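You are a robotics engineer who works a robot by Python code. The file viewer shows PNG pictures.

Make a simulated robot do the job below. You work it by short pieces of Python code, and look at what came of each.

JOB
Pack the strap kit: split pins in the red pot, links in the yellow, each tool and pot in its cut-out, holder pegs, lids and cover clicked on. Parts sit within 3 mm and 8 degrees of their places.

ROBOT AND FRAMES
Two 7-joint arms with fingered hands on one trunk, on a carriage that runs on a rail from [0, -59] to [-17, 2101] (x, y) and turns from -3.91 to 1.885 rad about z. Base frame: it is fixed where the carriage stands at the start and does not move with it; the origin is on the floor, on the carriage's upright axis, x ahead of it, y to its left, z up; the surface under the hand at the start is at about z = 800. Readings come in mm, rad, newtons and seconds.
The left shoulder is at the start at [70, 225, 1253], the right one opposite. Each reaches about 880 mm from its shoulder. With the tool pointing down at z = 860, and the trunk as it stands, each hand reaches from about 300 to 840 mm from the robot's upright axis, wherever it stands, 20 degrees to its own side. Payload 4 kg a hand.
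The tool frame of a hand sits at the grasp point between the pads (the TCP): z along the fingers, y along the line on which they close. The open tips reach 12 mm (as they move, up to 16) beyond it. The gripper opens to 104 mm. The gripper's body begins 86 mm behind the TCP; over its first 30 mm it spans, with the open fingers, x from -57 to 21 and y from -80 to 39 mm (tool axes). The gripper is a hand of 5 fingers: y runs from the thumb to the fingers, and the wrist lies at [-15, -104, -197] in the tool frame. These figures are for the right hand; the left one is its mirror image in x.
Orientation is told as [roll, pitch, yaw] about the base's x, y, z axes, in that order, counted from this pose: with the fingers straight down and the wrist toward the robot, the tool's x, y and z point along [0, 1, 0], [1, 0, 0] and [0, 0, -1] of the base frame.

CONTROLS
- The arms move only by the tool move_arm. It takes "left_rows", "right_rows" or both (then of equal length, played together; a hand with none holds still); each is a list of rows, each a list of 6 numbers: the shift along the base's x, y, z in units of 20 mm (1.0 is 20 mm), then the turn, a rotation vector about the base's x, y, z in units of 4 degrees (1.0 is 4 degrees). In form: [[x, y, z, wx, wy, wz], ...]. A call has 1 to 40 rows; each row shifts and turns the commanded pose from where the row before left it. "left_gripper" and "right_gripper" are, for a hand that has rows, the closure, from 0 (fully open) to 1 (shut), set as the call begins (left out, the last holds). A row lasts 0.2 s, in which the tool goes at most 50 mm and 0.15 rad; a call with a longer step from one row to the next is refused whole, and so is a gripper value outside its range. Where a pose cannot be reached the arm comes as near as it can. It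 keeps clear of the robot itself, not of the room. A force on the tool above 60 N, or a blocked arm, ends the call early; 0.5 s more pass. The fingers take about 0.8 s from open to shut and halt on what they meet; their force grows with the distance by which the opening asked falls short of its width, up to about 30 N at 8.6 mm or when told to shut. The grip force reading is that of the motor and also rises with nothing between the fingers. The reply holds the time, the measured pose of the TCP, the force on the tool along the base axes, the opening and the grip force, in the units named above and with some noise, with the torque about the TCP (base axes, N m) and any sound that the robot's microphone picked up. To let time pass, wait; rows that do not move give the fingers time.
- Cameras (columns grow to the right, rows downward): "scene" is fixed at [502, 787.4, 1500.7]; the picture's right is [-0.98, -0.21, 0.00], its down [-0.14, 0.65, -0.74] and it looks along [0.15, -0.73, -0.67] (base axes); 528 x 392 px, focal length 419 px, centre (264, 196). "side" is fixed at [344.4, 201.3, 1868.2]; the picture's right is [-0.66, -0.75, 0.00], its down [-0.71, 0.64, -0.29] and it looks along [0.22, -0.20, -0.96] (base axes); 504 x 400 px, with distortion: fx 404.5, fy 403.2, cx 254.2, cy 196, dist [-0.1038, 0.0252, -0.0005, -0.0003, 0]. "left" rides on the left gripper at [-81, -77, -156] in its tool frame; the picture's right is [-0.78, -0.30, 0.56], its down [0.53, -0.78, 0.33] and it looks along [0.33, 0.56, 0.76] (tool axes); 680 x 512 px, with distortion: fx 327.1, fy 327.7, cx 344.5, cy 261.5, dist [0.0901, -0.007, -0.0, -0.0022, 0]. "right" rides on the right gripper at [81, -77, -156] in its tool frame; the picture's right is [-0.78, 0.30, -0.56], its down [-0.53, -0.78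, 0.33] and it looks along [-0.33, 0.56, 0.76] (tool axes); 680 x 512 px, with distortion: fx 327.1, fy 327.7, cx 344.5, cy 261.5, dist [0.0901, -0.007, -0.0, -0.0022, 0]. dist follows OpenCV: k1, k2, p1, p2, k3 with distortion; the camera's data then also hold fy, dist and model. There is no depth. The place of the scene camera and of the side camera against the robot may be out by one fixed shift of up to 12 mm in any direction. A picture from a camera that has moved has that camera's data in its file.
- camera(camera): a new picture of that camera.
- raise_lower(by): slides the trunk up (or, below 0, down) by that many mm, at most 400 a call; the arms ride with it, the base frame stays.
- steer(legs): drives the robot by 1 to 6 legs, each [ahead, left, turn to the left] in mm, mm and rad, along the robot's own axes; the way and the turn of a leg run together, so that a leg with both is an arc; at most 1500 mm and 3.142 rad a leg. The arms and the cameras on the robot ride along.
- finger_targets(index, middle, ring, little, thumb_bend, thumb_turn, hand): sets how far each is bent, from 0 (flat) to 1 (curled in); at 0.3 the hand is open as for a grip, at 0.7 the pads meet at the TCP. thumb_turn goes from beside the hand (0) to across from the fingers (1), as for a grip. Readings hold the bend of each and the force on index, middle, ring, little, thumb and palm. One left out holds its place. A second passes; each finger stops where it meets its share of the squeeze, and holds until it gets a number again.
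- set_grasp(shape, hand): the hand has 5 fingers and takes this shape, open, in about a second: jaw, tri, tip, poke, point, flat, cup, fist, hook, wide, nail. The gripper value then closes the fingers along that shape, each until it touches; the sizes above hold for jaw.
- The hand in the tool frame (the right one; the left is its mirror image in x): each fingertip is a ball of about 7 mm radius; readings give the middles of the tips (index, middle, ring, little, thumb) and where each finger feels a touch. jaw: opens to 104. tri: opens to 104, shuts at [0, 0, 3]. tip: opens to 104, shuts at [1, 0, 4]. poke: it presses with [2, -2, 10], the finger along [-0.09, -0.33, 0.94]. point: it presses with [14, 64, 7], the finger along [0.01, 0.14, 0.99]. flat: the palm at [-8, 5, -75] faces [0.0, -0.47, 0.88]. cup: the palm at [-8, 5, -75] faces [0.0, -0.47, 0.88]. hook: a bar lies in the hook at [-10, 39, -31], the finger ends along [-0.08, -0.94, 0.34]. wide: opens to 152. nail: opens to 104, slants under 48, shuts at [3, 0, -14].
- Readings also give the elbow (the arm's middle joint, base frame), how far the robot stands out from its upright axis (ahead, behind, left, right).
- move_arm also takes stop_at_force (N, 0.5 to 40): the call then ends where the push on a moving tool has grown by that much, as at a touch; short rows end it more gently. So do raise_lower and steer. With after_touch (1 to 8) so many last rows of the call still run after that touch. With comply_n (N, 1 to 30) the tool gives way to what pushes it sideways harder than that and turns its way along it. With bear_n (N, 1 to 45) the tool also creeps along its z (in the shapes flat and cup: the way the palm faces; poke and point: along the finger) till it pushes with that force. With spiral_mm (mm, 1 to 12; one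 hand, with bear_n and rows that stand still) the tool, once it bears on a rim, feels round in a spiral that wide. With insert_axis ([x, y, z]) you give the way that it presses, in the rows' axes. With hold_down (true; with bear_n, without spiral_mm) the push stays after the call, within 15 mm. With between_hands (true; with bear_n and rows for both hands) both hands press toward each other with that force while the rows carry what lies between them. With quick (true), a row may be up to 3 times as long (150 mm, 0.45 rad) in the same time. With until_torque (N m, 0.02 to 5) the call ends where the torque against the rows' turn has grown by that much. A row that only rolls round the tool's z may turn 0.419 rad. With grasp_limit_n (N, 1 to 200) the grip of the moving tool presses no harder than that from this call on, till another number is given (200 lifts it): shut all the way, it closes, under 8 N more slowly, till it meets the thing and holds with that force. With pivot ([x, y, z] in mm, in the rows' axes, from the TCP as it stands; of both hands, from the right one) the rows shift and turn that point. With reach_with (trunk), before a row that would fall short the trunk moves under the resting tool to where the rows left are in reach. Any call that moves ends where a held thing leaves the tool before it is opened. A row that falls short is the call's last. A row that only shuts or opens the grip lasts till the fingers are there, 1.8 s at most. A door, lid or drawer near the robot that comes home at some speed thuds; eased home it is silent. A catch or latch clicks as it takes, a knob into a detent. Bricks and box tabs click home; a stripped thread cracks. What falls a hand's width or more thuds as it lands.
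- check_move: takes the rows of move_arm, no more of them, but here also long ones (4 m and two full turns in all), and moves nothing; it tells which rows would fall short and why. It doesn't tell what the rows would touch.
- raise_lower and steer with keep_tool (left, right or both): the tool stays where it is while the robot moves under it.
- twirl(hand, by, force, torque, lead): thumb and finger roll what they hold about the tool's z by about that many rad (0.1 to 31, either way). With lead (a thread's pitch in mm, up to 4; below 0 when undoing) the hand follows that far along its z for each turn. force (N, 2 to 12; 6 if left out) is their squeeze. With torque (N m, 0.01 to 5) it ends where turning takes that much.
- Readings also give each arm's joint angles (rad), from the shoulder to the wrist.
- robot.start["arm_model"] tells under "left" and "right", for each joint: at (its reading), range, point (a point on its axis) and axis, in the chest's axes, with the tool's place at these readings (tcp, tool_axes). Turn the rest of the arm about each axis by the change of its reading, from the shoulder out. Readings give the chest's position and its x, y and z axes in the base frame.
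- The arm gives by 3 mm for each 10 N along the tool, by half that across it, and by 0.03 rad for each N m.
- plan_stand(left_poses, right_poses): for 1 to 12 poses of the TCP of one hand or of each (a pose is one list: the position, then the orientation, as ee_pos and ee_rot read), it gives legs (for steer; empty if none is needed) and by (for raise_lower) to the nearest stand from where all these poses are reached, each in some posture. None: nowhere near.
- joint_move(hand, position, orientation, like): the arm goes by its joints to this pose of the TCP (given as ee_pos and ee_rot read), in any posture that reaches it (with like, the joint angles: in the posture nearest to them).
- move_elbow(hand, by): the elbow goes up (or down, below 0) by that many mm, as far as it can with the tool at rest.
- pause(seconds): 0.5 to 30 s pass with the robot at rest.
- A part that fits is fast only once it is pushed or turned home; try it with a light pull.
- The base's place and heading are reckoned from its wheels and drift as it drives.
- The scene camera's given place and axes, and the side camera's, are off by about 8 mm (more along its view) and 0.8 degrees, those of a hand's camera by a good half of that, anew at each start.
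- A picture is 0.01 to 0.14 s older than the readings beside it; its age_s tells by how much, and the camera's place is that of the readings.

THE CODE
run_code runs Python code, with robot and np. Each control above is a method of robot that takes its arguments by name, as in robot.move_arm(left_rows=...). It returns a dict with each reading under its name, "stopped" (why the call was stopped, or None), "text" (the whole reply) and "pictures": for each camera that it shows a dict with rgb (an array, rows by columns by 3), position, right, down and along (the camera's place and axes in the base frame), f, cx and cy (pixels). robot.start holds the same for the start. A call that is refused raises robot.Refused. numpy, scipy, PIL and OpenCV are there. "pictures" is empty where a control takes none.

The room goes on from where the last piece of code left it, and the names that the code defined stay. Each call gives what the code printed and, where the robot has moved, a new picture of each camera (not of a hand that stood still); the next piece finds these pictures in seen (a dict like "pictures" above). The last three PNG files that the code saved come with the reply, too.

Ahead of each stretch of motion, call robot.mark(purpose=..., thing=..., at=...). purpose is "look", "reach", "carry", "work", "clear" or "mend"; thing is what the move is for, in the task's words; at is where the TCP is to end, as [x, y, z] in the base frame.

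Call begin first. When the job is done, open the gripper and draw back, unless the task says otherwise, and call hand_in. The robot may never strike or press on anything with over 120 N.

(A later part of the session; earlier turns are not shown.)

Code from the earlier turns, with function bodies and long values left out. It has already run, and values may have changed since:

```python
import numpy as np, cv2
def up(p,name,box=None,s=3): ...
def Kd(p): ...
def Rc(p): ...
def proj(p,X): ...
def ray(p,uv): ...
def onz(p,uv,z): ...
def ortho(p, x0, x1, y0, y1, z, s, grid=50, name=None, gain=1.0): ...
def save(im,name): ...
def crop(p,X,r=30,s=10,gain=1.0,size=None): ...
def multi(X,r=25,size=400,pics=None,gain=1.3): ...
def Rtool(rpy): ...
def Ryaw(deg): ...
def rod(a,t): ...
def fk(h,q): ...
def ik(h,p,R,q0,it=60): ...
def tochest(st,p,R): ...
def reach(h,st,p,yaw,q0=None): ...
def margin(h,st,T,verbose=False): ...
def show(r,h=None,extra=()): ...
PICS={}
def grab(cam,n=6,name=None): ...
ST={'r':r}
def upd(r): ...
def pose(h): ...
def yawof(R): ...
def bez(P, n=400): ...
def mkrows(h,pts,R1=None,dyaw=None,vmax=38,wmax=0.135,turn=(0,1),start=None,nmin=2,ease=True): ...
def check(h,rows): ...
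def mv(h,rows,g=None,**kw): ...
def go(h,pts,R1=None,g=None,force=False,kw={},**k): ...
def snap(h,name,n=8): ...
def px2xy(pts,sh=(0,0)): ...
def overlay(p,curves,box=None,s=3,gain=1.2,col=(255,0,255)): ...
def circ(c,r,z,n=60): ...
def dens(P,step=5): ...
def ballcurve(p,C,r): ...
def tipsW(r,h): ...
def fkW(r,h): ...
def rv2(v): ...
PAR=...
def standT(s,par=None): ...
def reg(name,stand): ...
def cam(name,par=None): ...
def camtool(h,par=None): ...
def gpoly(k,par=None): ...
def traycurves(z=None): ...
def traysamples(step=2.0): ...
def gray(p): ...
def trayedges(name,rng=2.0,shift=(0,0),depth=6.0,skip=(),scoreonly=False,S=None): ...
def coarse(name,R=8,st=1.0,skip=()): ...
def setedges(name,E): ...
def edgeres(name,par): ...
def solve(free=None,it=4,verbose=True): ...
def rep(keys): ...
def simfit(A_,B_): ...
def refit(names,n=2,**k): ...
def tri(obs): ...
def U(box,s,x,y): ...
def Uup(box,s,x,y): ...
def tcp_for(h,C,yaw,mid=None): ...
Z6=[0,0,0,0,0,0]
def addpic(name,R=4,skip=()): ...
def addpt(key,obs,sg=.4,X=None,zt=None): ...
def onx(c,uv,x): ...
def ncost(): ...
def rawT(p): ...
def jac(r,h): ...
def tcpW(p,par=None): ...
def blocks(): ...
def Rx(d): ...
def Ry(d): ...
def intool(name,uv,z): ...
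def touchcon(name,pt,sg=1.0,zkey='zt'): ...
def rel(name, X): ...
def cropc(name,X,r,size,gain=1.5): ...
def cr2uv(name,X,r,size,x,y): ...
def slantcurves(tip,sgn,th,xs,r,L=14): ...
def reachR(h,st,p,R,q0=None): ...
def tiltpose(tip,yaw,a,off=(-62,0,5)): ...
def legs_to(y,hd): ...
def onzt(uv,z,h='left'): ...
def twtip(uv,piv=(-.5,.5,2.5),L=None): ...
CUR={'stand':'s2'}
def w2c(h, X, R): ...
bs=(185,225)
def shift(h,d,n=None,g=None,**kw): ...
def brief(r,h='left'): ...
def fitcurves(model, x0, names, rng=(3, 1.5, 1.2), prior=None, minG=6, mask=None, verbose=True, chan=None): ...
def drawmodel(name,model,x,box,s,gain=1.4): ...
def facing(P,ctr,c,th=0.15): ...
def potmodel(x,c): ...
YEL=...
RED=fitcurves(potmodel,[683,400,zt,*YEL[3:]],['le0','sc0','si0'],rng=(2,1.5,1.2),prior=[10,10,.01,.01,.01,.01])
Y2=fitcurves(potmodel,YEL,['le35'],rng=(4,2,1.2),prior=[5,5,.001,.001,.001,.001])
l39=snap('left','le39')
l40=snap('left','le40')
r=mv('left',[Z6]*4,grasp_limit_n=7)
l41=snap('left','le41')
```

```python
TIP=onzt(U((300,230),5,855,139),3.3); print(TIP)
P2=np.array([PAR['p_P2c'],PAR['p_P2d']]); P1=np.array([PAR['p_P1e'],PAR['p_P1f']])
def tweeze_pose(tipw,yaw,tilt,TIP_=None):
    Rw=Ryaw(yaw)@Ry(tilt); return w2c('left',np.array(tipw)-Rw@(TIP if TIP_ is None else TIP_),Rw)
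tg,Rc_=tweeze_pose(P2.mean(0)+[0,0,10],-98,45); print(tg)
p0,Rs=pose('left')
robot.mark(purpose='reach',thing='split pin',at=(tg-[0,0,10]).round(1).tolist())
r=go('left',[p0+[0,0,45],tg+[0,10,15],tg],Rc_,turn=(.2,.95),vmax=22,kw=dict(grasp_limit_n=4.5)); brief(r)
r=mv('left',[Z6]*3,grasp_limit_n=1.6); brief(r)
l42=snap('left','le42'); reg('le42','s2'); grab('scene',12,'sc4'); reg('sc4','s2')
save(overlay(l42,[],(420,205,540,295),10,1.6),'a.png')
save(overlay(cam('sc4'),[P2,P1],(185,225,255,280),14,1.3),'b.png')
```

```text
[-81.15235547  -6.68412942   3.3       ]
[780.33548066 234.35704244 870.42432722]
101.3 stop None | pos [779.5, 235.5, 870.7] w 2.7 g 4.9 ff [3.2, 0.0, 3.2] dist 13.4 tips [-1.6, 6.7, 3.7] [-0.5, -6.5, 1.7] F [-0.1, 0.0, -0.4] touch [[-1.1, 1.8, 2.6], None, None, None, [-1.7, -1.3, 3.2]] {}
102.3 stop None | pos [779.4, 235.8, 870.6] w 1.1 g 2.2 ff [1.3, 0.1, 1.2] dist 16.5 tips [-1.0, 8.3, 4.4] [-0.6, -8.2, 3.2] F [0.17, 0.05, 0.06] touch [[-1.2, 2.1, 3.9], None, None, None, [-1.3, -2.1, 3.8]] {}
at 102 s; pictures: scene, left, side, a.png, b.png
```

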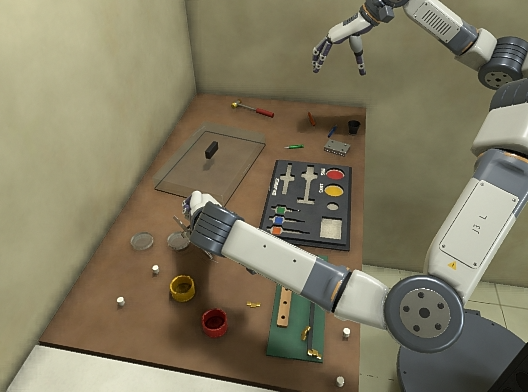

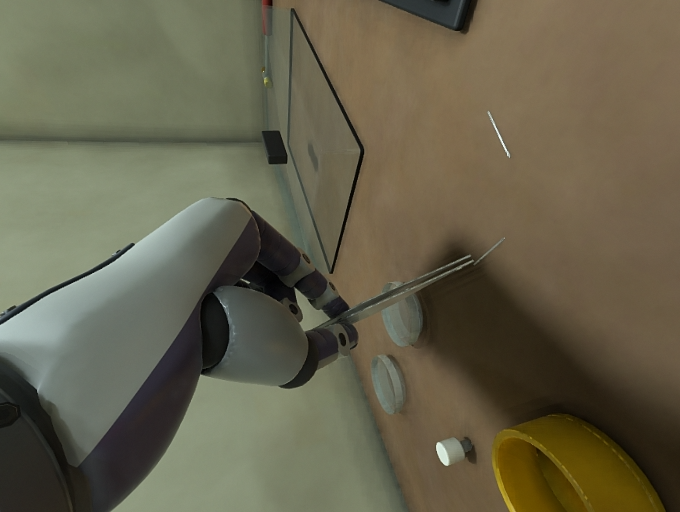

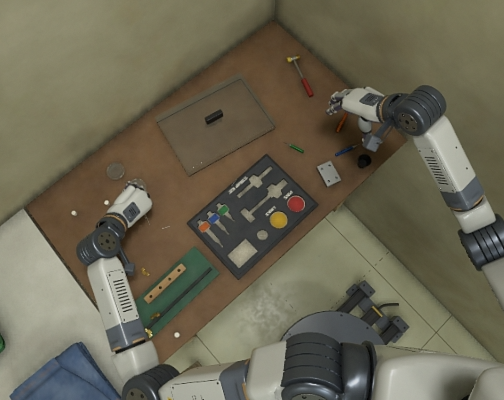

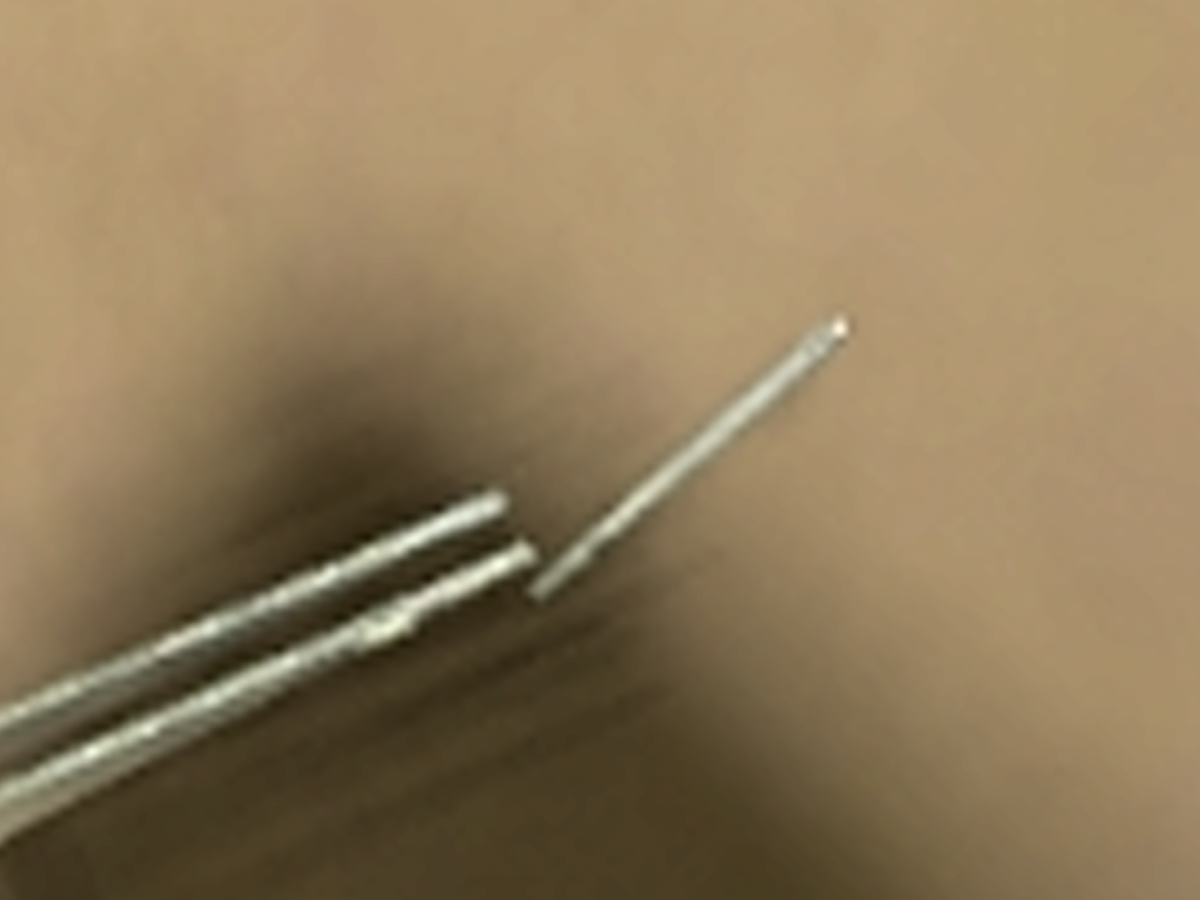

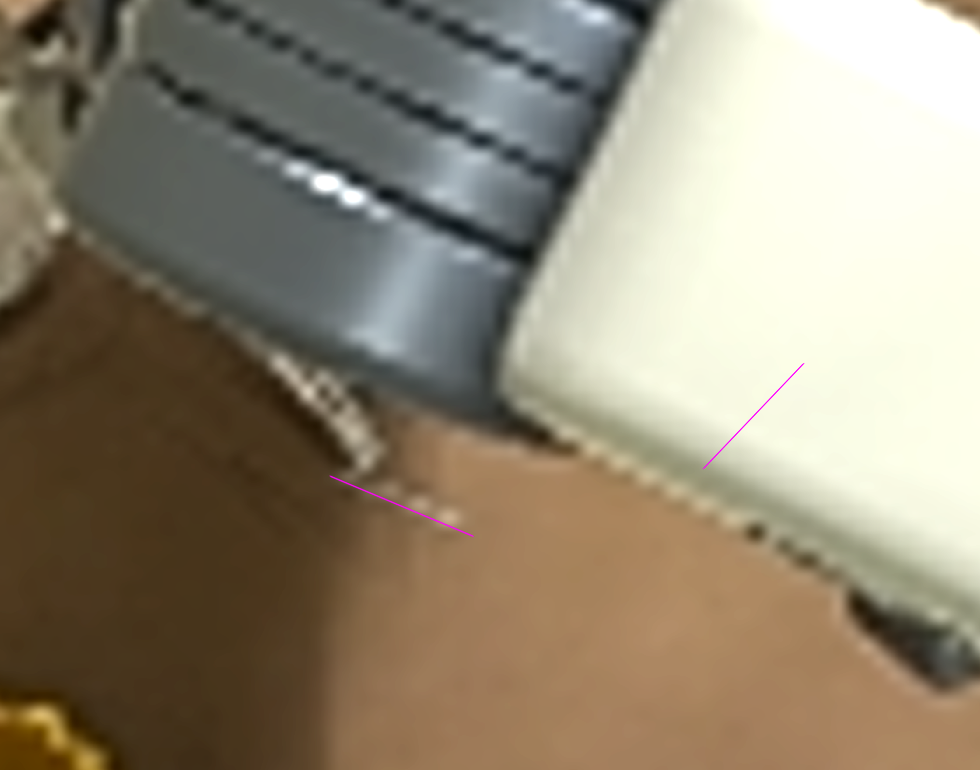

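```python
b10=(420,205)
addpt('P2c',{'le42':U(b10,10,845,321)}); addpt('P2d',{'le42':U(b10,10,535,598)})
addpt('P1e',{'le42':np.array([488.3,111.7])},sg=.9); addpt('P1f',{'le42':np.array([509.7,157.2])},sg=.9)
solve(free=['n_le42'],it=3); rep(['n_le42'])
c=cam('le42'); t,R=tcpW(PICS['le42'])
def tipworld(name,uv,ztool):
    t,R=tcpW(PICS[name]); X=onzt(uv,ztool); return t+R@X,X
for zt_ in (2,4.5,7):
    a,at=tipworld('le42',U(b10,10,533,550),zt_); b,bt=tipworld('le42',U(b10,10,503,500),zt_); print(zt_,a.round(1),b.round(1),at.round(1),bt.round(1))
print(P2)
off=proj(cam('sc4'),P2[0]*.85+P2[1]*.15)-U(bs,14,450,515); print(off)
print(tri({'le42':U(b10,10,518,525),'sc4':U(bs,14,376,468)+off}))
```

```text
{'Ple42': (1.15, 8)}
n_le42 [0.0499, 0.5391, 0.7866, 0.0003, 0.0003, -0.0002] sd [0.3265, 0.4055, 0.429, 0.0015, 0.0015, 0.0015]
2 [727.6 253.3 815.3] [727.1 250.3 815.2] [-81.5  -8.9   2. ] [-81.6  -5.8   2. ]
4.5 [729.2 252.  813.6] [728.7 248.9 813.5] [-81.4  -7.7   4.5] [-81.6  -4.6   4.5]
7 [730.9 250.6 811.8] [730.3 247.5 811.7] [-81.4  -6.6   7. ] [-81.5  -3.5   7. ]
[[716.55645899 252.81804355 803.0384835 ]
 [741.50140345 245.87870171 803.22222821]]
[0.07316012 0.83261743]
(array([732.10126694, 247.89195537, 810.12516006]), [[0.3, 0.1], [0.2, -1.0]])
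at 102 s; pictures: none, as the robot has not moved
```

```python
r=shift('left',[0,-.7,-7.3],n=3,grasp_limit_n=1.0); brief(r)
l43=snap('left','le43'); reg('le43','s2')
save(overlay(l43,[],(440,220,520,280),15,2.0),'a.png')
```

```text
103.5 stop None | pos [780.5, 233.7, 862.8] w 2.8 g 1.5 ff [0.9, 0.1, 0.9] dist 17.9 tips [-1.0, 8.3, 4.4] [-0.8, -9.5, 2.9] F [-0.2, 0.2, 0.4] touch [[-0.8, 1.0, 4.7], None, None, None, [-1.0, -1.7, 3.7]] {}
at 103 s; pictures: scene, left, side, a.png
```

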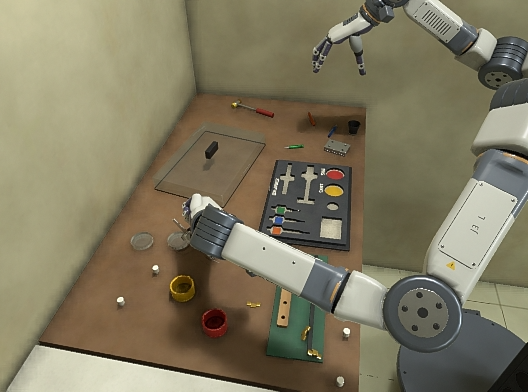

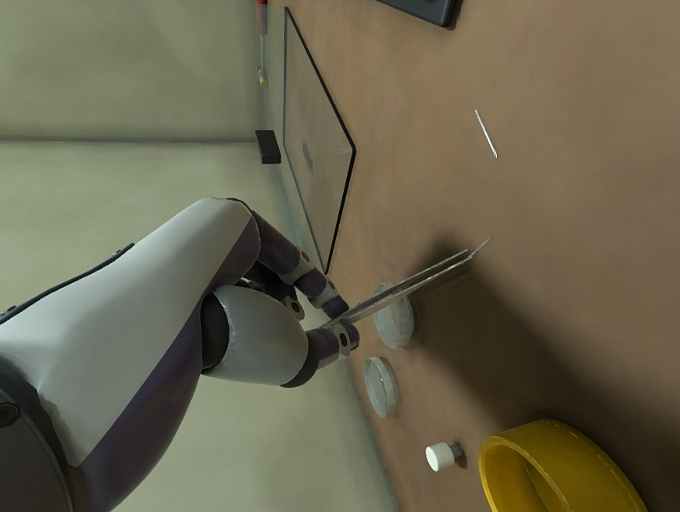

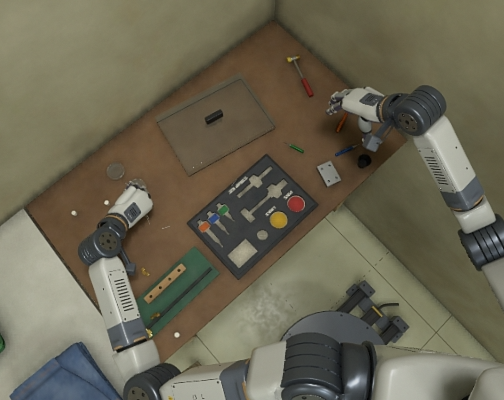

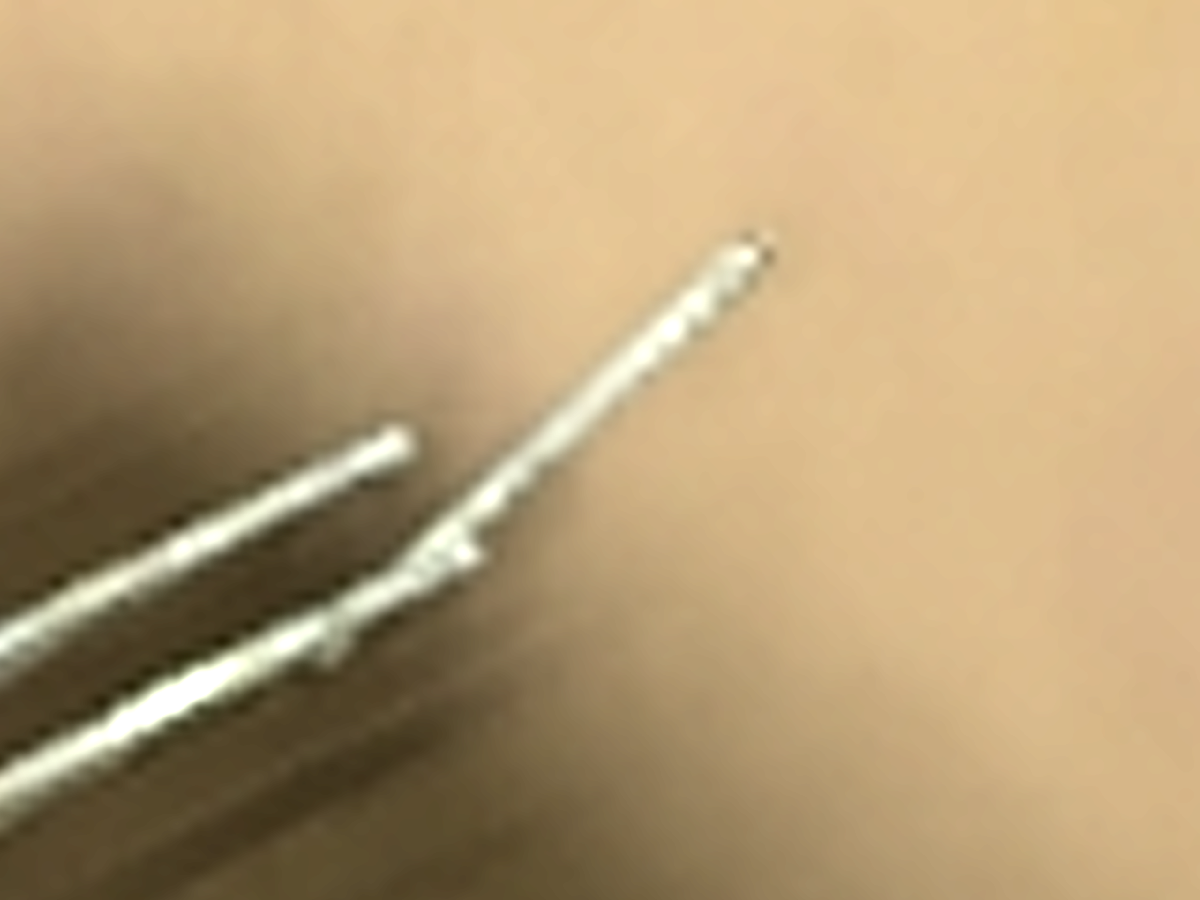

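```python
import inspect
def S(h,name,n=8):
    snap(h,name,n); reg(name,CUR['stand']); return PICS[name]
S('left','le44')
save(overlay(cam('le44'),[],(440,220,500,275),15,1.5),'a.png')
save(overlay(cam('le44'),[],None,1.5,1.2),'b.png')
grab('side',6,'si5'); reg('si5','s2')
save(overlay(cam('si5'),[],None,2,1.2),'c.png')
```

```text
at 103 s; pictures: a.png, b.png, c.png
```

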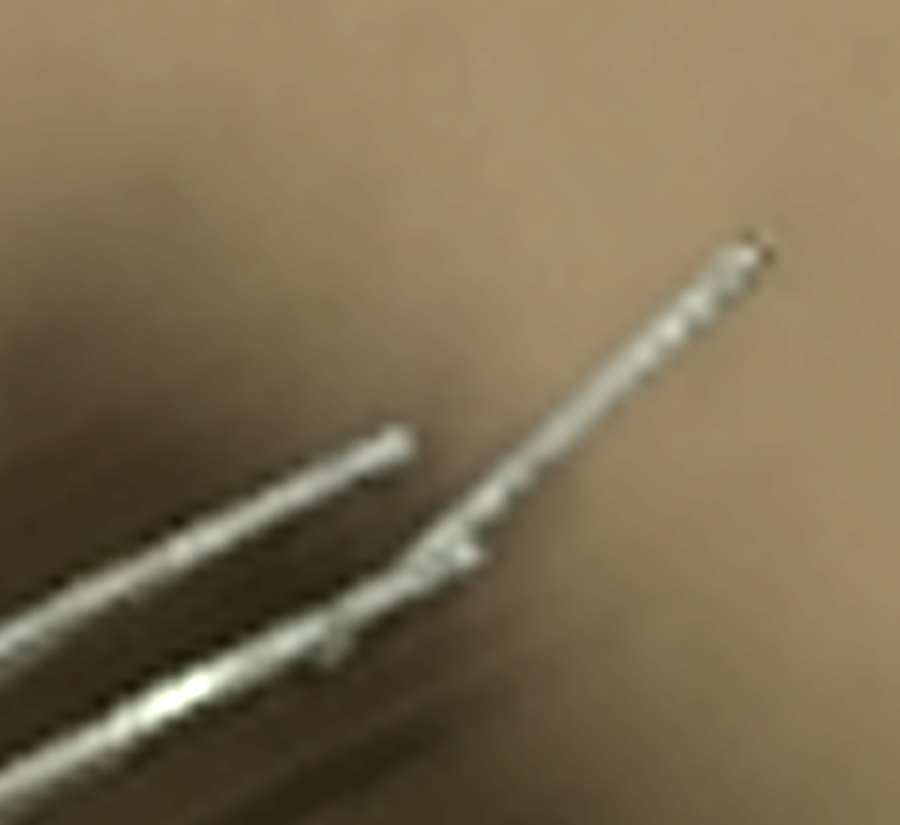

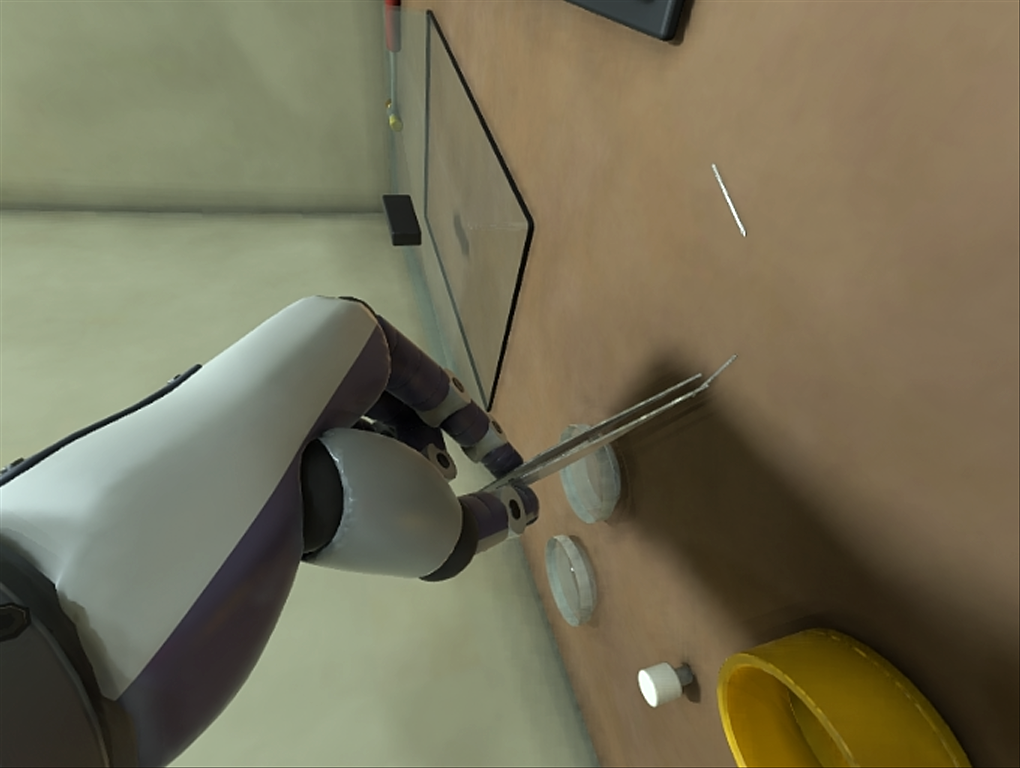

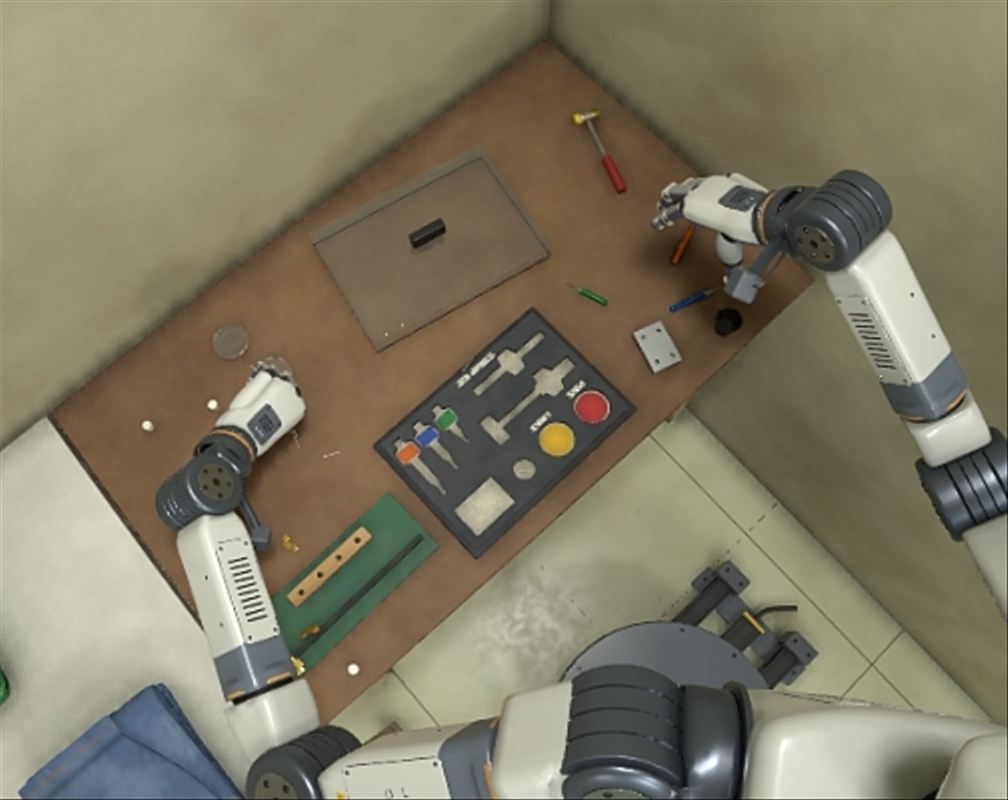

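```python
p,R=pose('left')
robot.mark(purpose='reach',thing='split pin',at=[float(p[0]),float(p[1]),float(p[2]-2.6)])
r=shift('left',[0,0,-2.6],n=2); brief(r)
S('left','le45')
save(np.hstack([overlay(cam(n),[],(445,225,500,275),11,1.5) for n in ('le44','le45')]),'a.png')
```

```text
104.3 stop None | pos [779.5, 233.8, 860.1] w 3.6 g 0.2 ff [0.8, 0.0, 0.7] dist 17.9 tips [-1.0, 8.3, 4.4] [-0.8, -9.5, 2.9] F [-0.5, -0.4, 0.4] touch [[-1.7, 1.5, 1.9], None, None, None, [-1.4, -1.8, 2.3]] {}
at 104 s; pictures: scene, side, a.png
```

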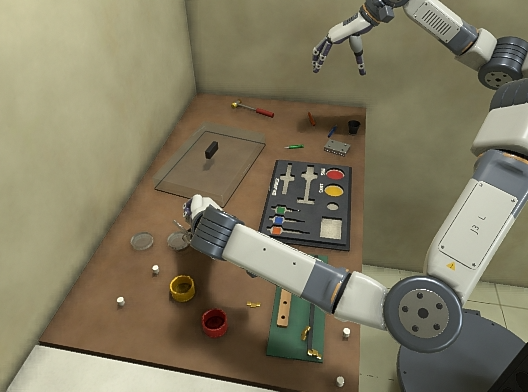

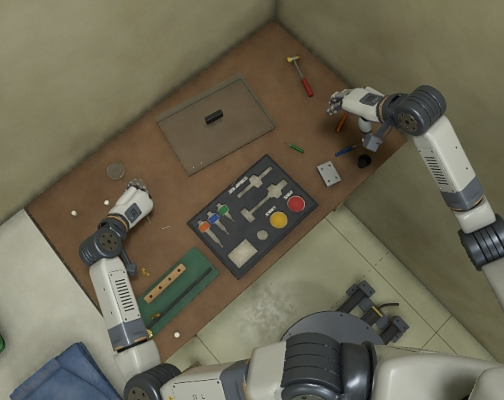

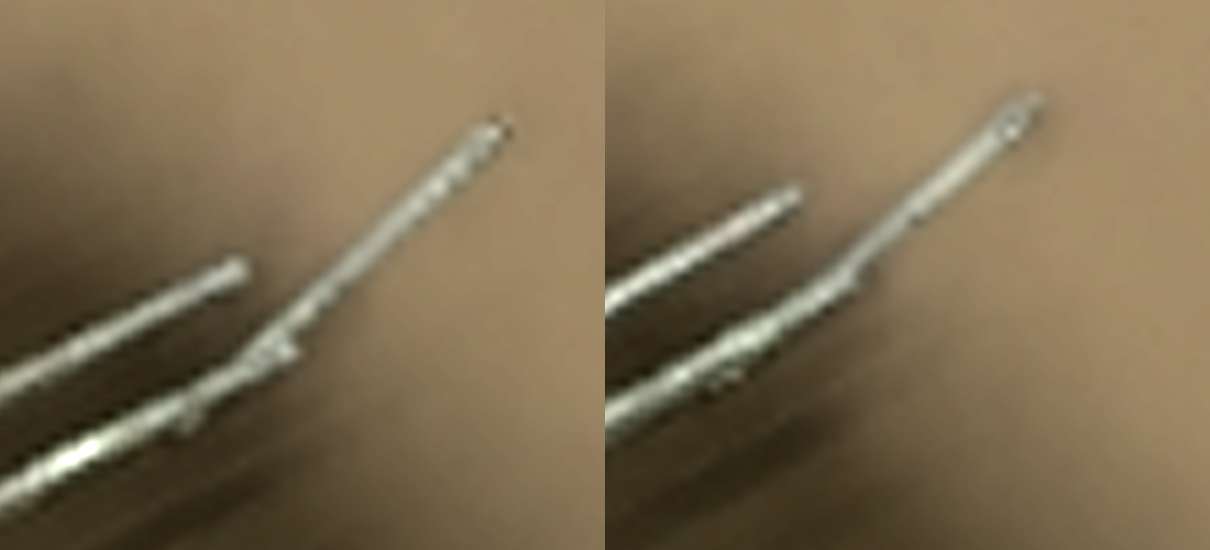

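```python
p,R=pose('left')
robot.mark(purpose='reach',thing='split pin',at=[float(x) for x in p])
r=mv('left',[Z6]*4,1.0,grasp_limit_n=4.5); brief(r)
S('left','le46')
save(np.hstack([overlay(cam(n),[],(440,220,495,270),11,1.5) for n in ('le45','le46')]),'a.png')
```

```text
105.3 stop None | pos [779.5, 233.8, 860.1] w 2.9 g 4.3 ff [3.7, 0.1, 3.7] dist 13.8 tips [-1.0, 6.6, 4.8] [-0.1, -6.9, 2.3] F [-0.3, -0.02, -0.43] touch [[-1.3, 1.7, 2.9], None, None, None, [-0.6, -1.0, 3.3]] {}
at 105 s; pictures: scene, side, a.png
```

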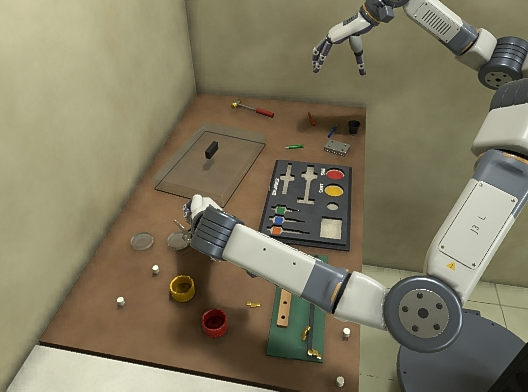

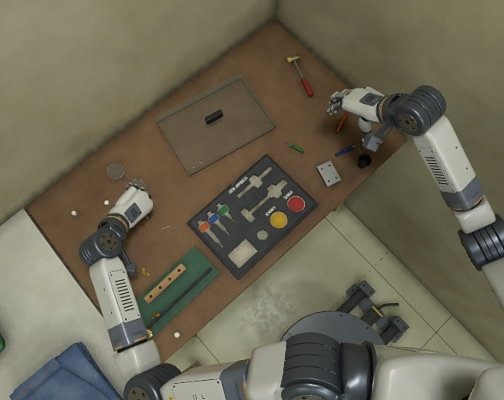

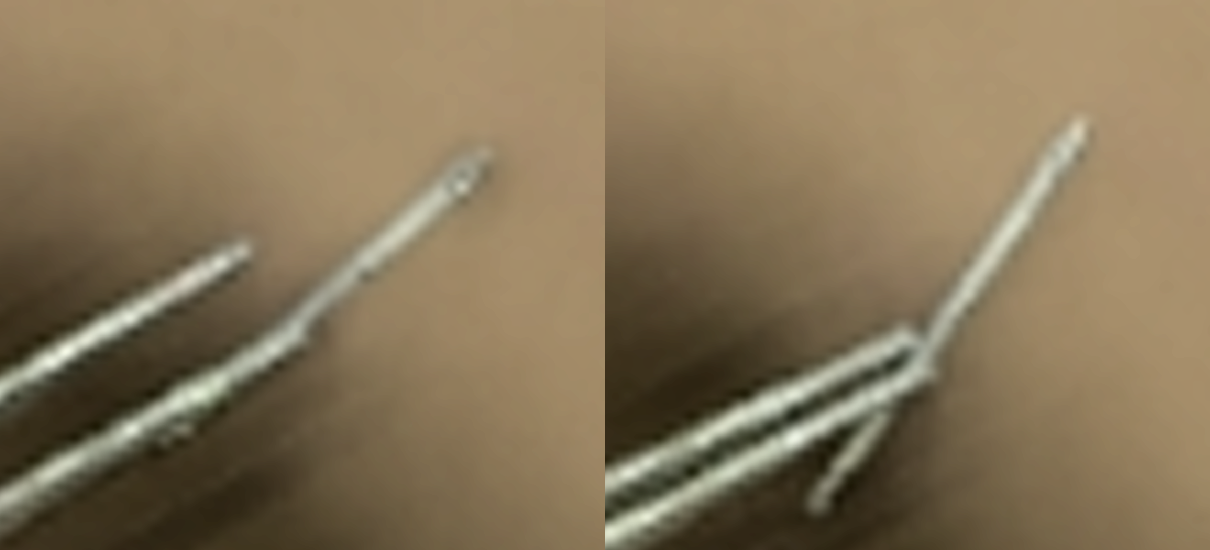

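```python
p,R=pose('left')
robot.mark(purpose='carry',thing='split pin',at=[float(p[0]),float(p[1]),float(p[2]+35)])
r=mv('left',[[0,0,.15,0,0,0],[0,0,.35,0,0,0],[0,0,.5,0,0,0],[0,0,.5,0,0,0],[0,0,.25,0,0,0]]); brief(r)
S('left','le47')
save(np.hstack([overlay(cam(n),[],(440,220,495,280),9,1.5) for n in ('le46','le47')]),'a.png')
save(overlay(cam('le47'),[],None,1.5,1.2),'b.png')
```

```text
106.8 stop None | pos [780.0, 232.9, 895.0] w 2.9 g 4.7 ff [3.7, 0.0, 3.5] dist 13.8 tips [-1.0, 6.6, 4.8] [-0.1, -6.9, 2.3] F [-0.4, 0.8, 0.0] touch [[-0.2, 2.8, 2.6], None, None, None, [-1.7, -1.2, 3.3]] {}
at 107 s; pictures: scene, left, side, a.png, b.png
```

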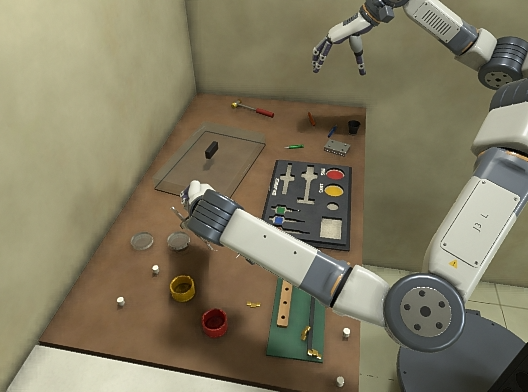

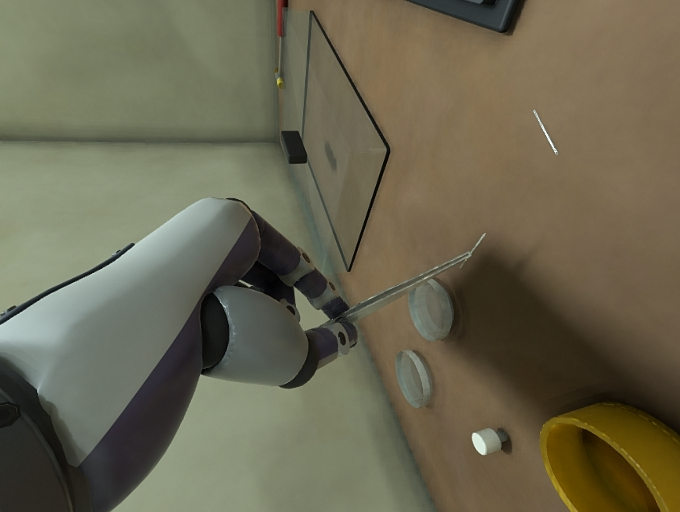

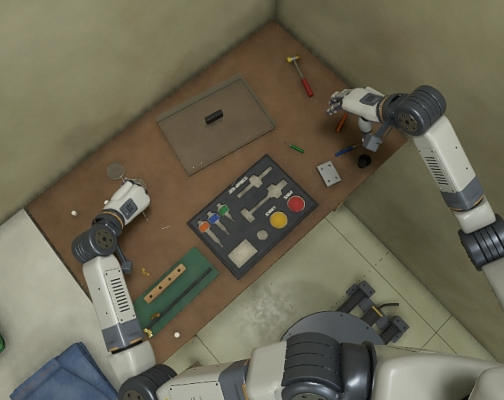

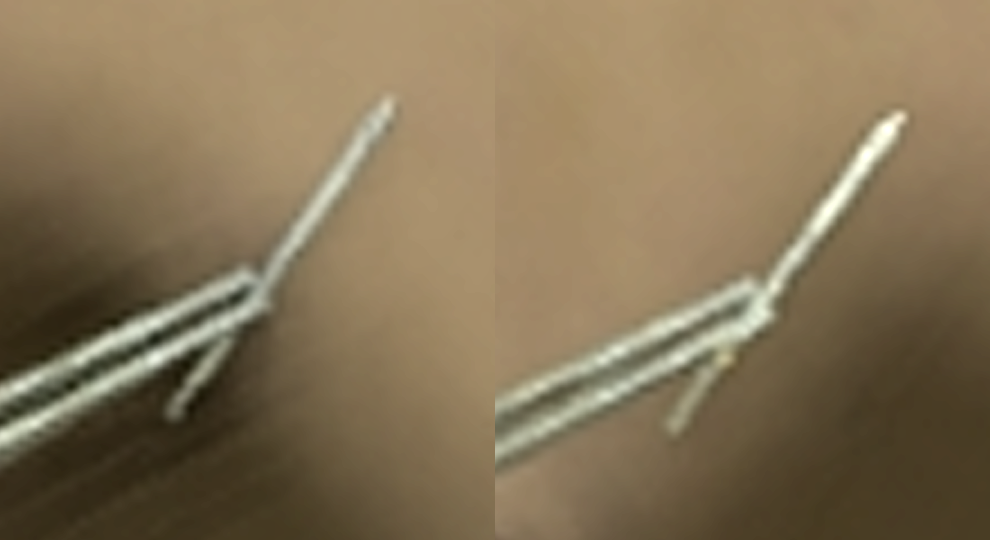

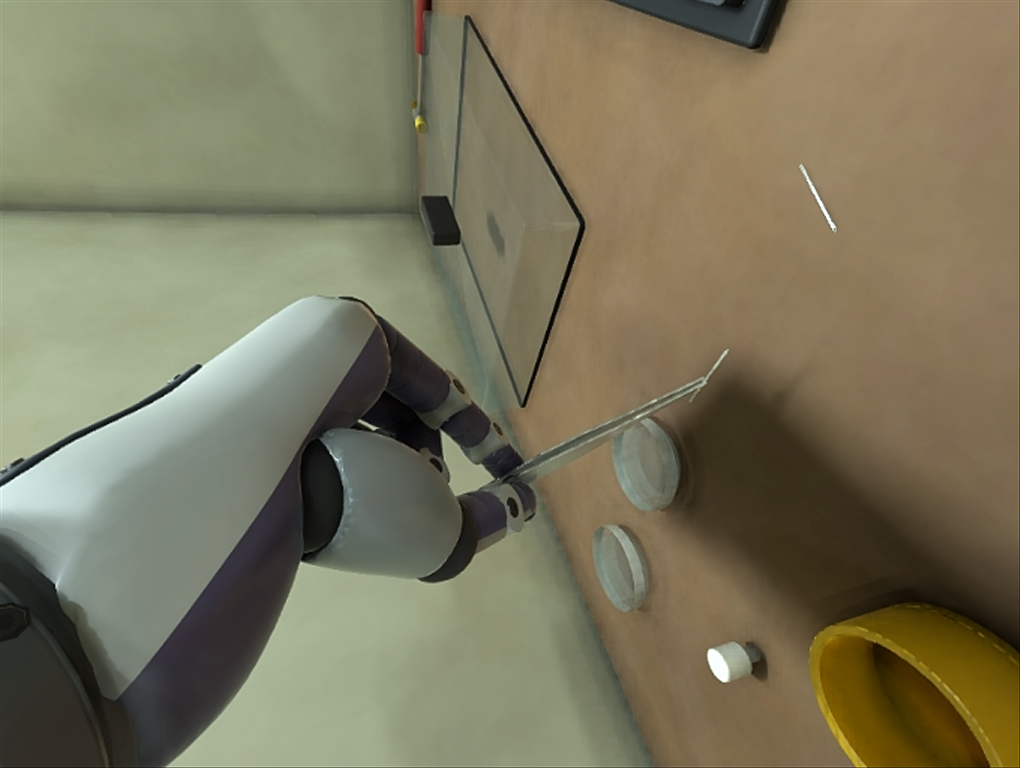

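```python
zt=PAR['zt'][0]
print(intool('le46',[468.6,252.2],zt+.6))
print(intool('le46',[[440+392/9,220+97/9],[440+172/9,220+418/9]],zt+.6))
print(RED, YEL)
TIP=intool('le46',[468.6,252.2],zt+.6)[0][0]; print(TIP)
for yw in (-98,-80,-60,-45,-30):
    for tl in (45,55):
        X,Rr=tweeze_pose([RED[0],RED[1],850],yw,tl)
        rows=mkrows('left',[X],Rr)
        print(yw,tl,X.round(),check('left',rows)[:150])
```

```text
(array([[-81.6,  -3.2,   3.8]]), array([[727.8, 245.9, 803.1]]))
(array([[-92.4,  -2.8,  -6.8],
       [-73.7,  -3.7,  11.6]]), array([[712.8, 247.6, 803.1],
       [738.9, 244.8, 803.1]]))
[681.34603193 398.750684   802.4734128   22.80169687  21.80534449
  20.31198674] [767.27757438 337.50696551 804.03445541  22.80108165  23.39701147
  20.30771117]
[-81.6  -3.2   3.8]
-98 45 [734. 387. 909.] every row is in reach
left fingertips at the last pose, as now bent (base frame): [[735.0, 381.0, 906.0], [702.0, 396.0, 954.0], [708.0, 398.0, 971.0]
-98 55 [723. 389. 918.] every row is in reach
left fingertips at the last pose, as now bent (base frame): [[725.0, 382.0, 915.0], [683.0, 398.0, 956.0], [687.0, 401.0, 974.0]
-80 45 [734. 405. 909.] every row is in reach
left fingertips at the last pose, as now bent (base frame): [[738.0, 399.0, 905.0], [701.0, 403.0, 953.0], [707.0, 407.0, 971.0]
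-80 55 [723. 403. 918.] every row is in reach
left fingertips at the last pose, as now bent (base frame): [[728.0, 397.0, 915.0], [683.0, 399.0, 956.0], [686.0, 403.0, 975.0]
-60 45 [729. 423. 909.] every row is in reach
left fingertips at the last pose, as now bent (base frame): [[735.0, 419.0, 906.0], [699.0, 409.0, 954.0], [703.0, 415.0, 972.0]
-60 55 [719. 417. 918.] every row is in reach
left fingertips at the last pose, as now bent (base frame): [[726.0, 413.0, 915.0], [683.0, 400.0, 956.0], [684.0, 404.0, 975.0]
-45 45 [721. 435. 909.] every row is in reach
left fingertips at the last pose, as now bent (base frame): [[728.0, 432.0, 906.0], [695.0, 414.0, 954.0], [698.0, 420.0, 972.0]
-45 55 [713. 427. 918.] every row is in reach
left fingertips at the last pose, as now bent (base frame): [[721.0, 425.0, 915.0], [683.0, 401.0, 956.0], [683.0, 406.0, 975.0]
-30 45 [710. 444. 909.] every row is in reach
left fingertips at the last pose, as now bent (base frame): [[717.0, 443.0, 906.0], [691.0, 417.0, 954.0], [691.0, 424.0, 972.0]
-30 55 [705. 435. 918.] every row is in reach
left fingertips at the last pose, as now bent (base frame): [[713.0, 434.0, 915.0], [682.0, 402.0, 956.0], [681.0, 406.0, 975.0]
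at 107 s; pictures: scene, side
```

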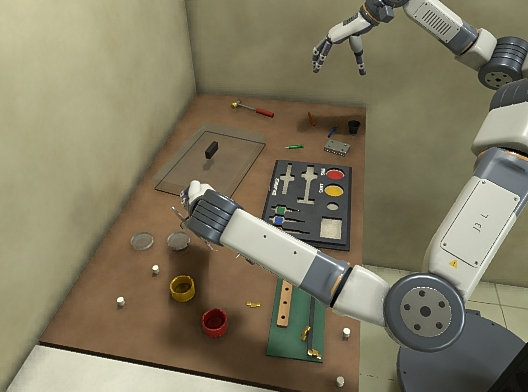

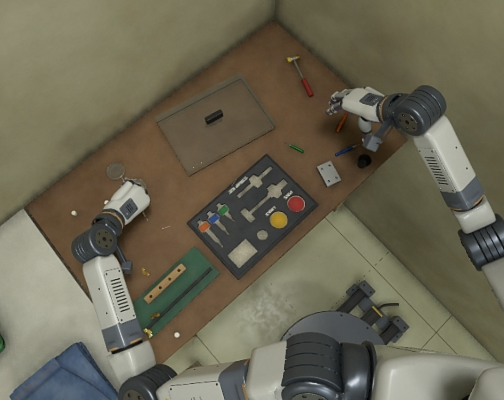

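```python
yw=-60
u=np.array([-np.sin(np.radians(yw)),np.cos(np.radians(yw))])
X,Rr=tweeze_pose([RED[0]+2.5*u[0],RED[1]+2.5*u[1],838],yw,45)
p,R=pose('left')
robot.mark(purpose='carry',thing='split pin',at=[float(x) for x in X])
r=go('left',[(p+X)/2+[0,0,14],X],Rr,vmax=28,wmax=.1); brief(r)
S('left','le48')
t,R=tcpW(PICS['le48']); print(t+R@TIP)
save(drawmodel('le48',potmodel,RED,(380,130,620,350),4,1.5),'a.png')
```

```text
109.1 stop None | pos [732.5, 423.6, 897.1] w 2.9 g 4.6 ff [3.6, 0.0, 3.6] dist 15.4 tips [-1.0, 6.6, 4.8] [0.0, -8.5, 1.7] F [-0.9, -1.0, -0.6] touch [[-1.4, 1.6, 3.6], None, None, None, [-1.0, -1.6, 2.7]] {}
[684.81680986 400.56515518 838.17563288]
at 109 s; pictures: scene, left, side, a.png
```

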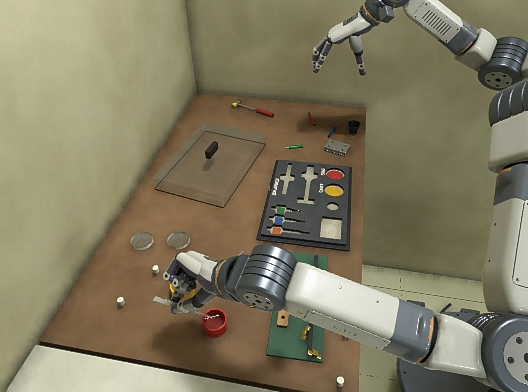

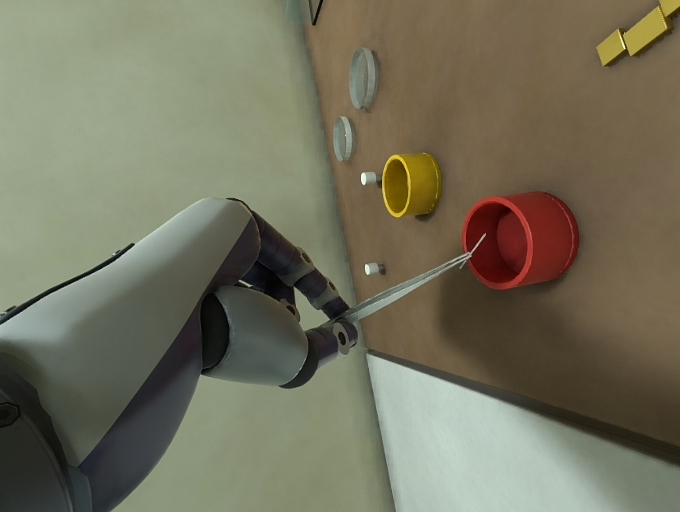

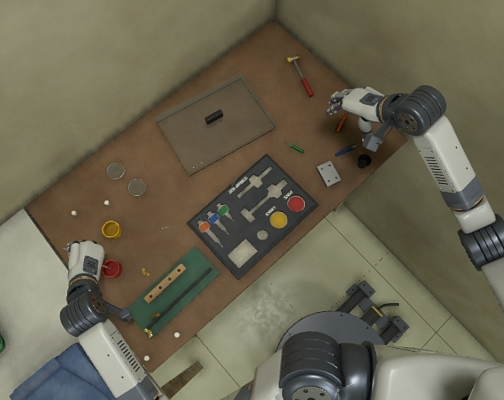

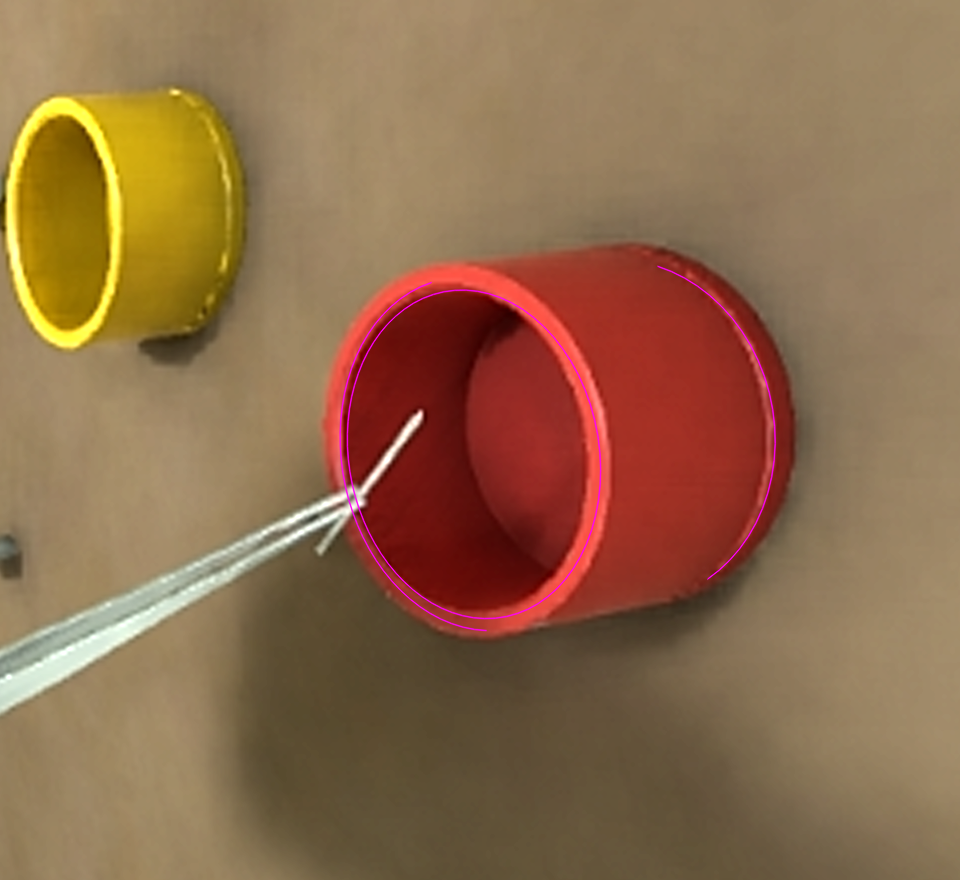

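```python
p,R=pose('left')
d=np.array([-2.5,-1.3,-24.5])
robot.mark(purpose='carry',thing='split pin',at=[float(x) for x in p+d])
r=shift('left',d,n=4); brief(r)
r=mv('left',[Z6]*4,1.0,grasp_limit_n=1.2); brief(r)
S('left','le49')
save(overlay(cam('le49'),[],(380,150,580,340),5,1.6),'a.png')
```

```text
110.3 stop None | pos [728.9, 423.2, 874.1] w 2.9 g 4.5 ff [3.6, 0.1, 3.7] dist 15.4 tips [-1.0, 6.6, 4.8] [0.0, -8.5, 1.7] F [-1.0, 0.4, -0.3] touch [[-1.8, 2.2, 2.5], None, None, None, [-0.9, -0.3, 3.6]] {}
111.6 stop None | pos [729.0, 423.1, 874.3] w 3.8 g 1.4 ff [1.0, 0.0, 1.2] dist 15.5 tips [-1.0, 6.6, 4.8] [-0.1, -8.8, 3.1] F [0.07, -0.01, -0.12] touch [[-1.6, 2.4, 2.7], None, None, None, [-1.1, -2.1, 2.7]] {}
at 112 s; pictures: scene, left, side, a.png
```

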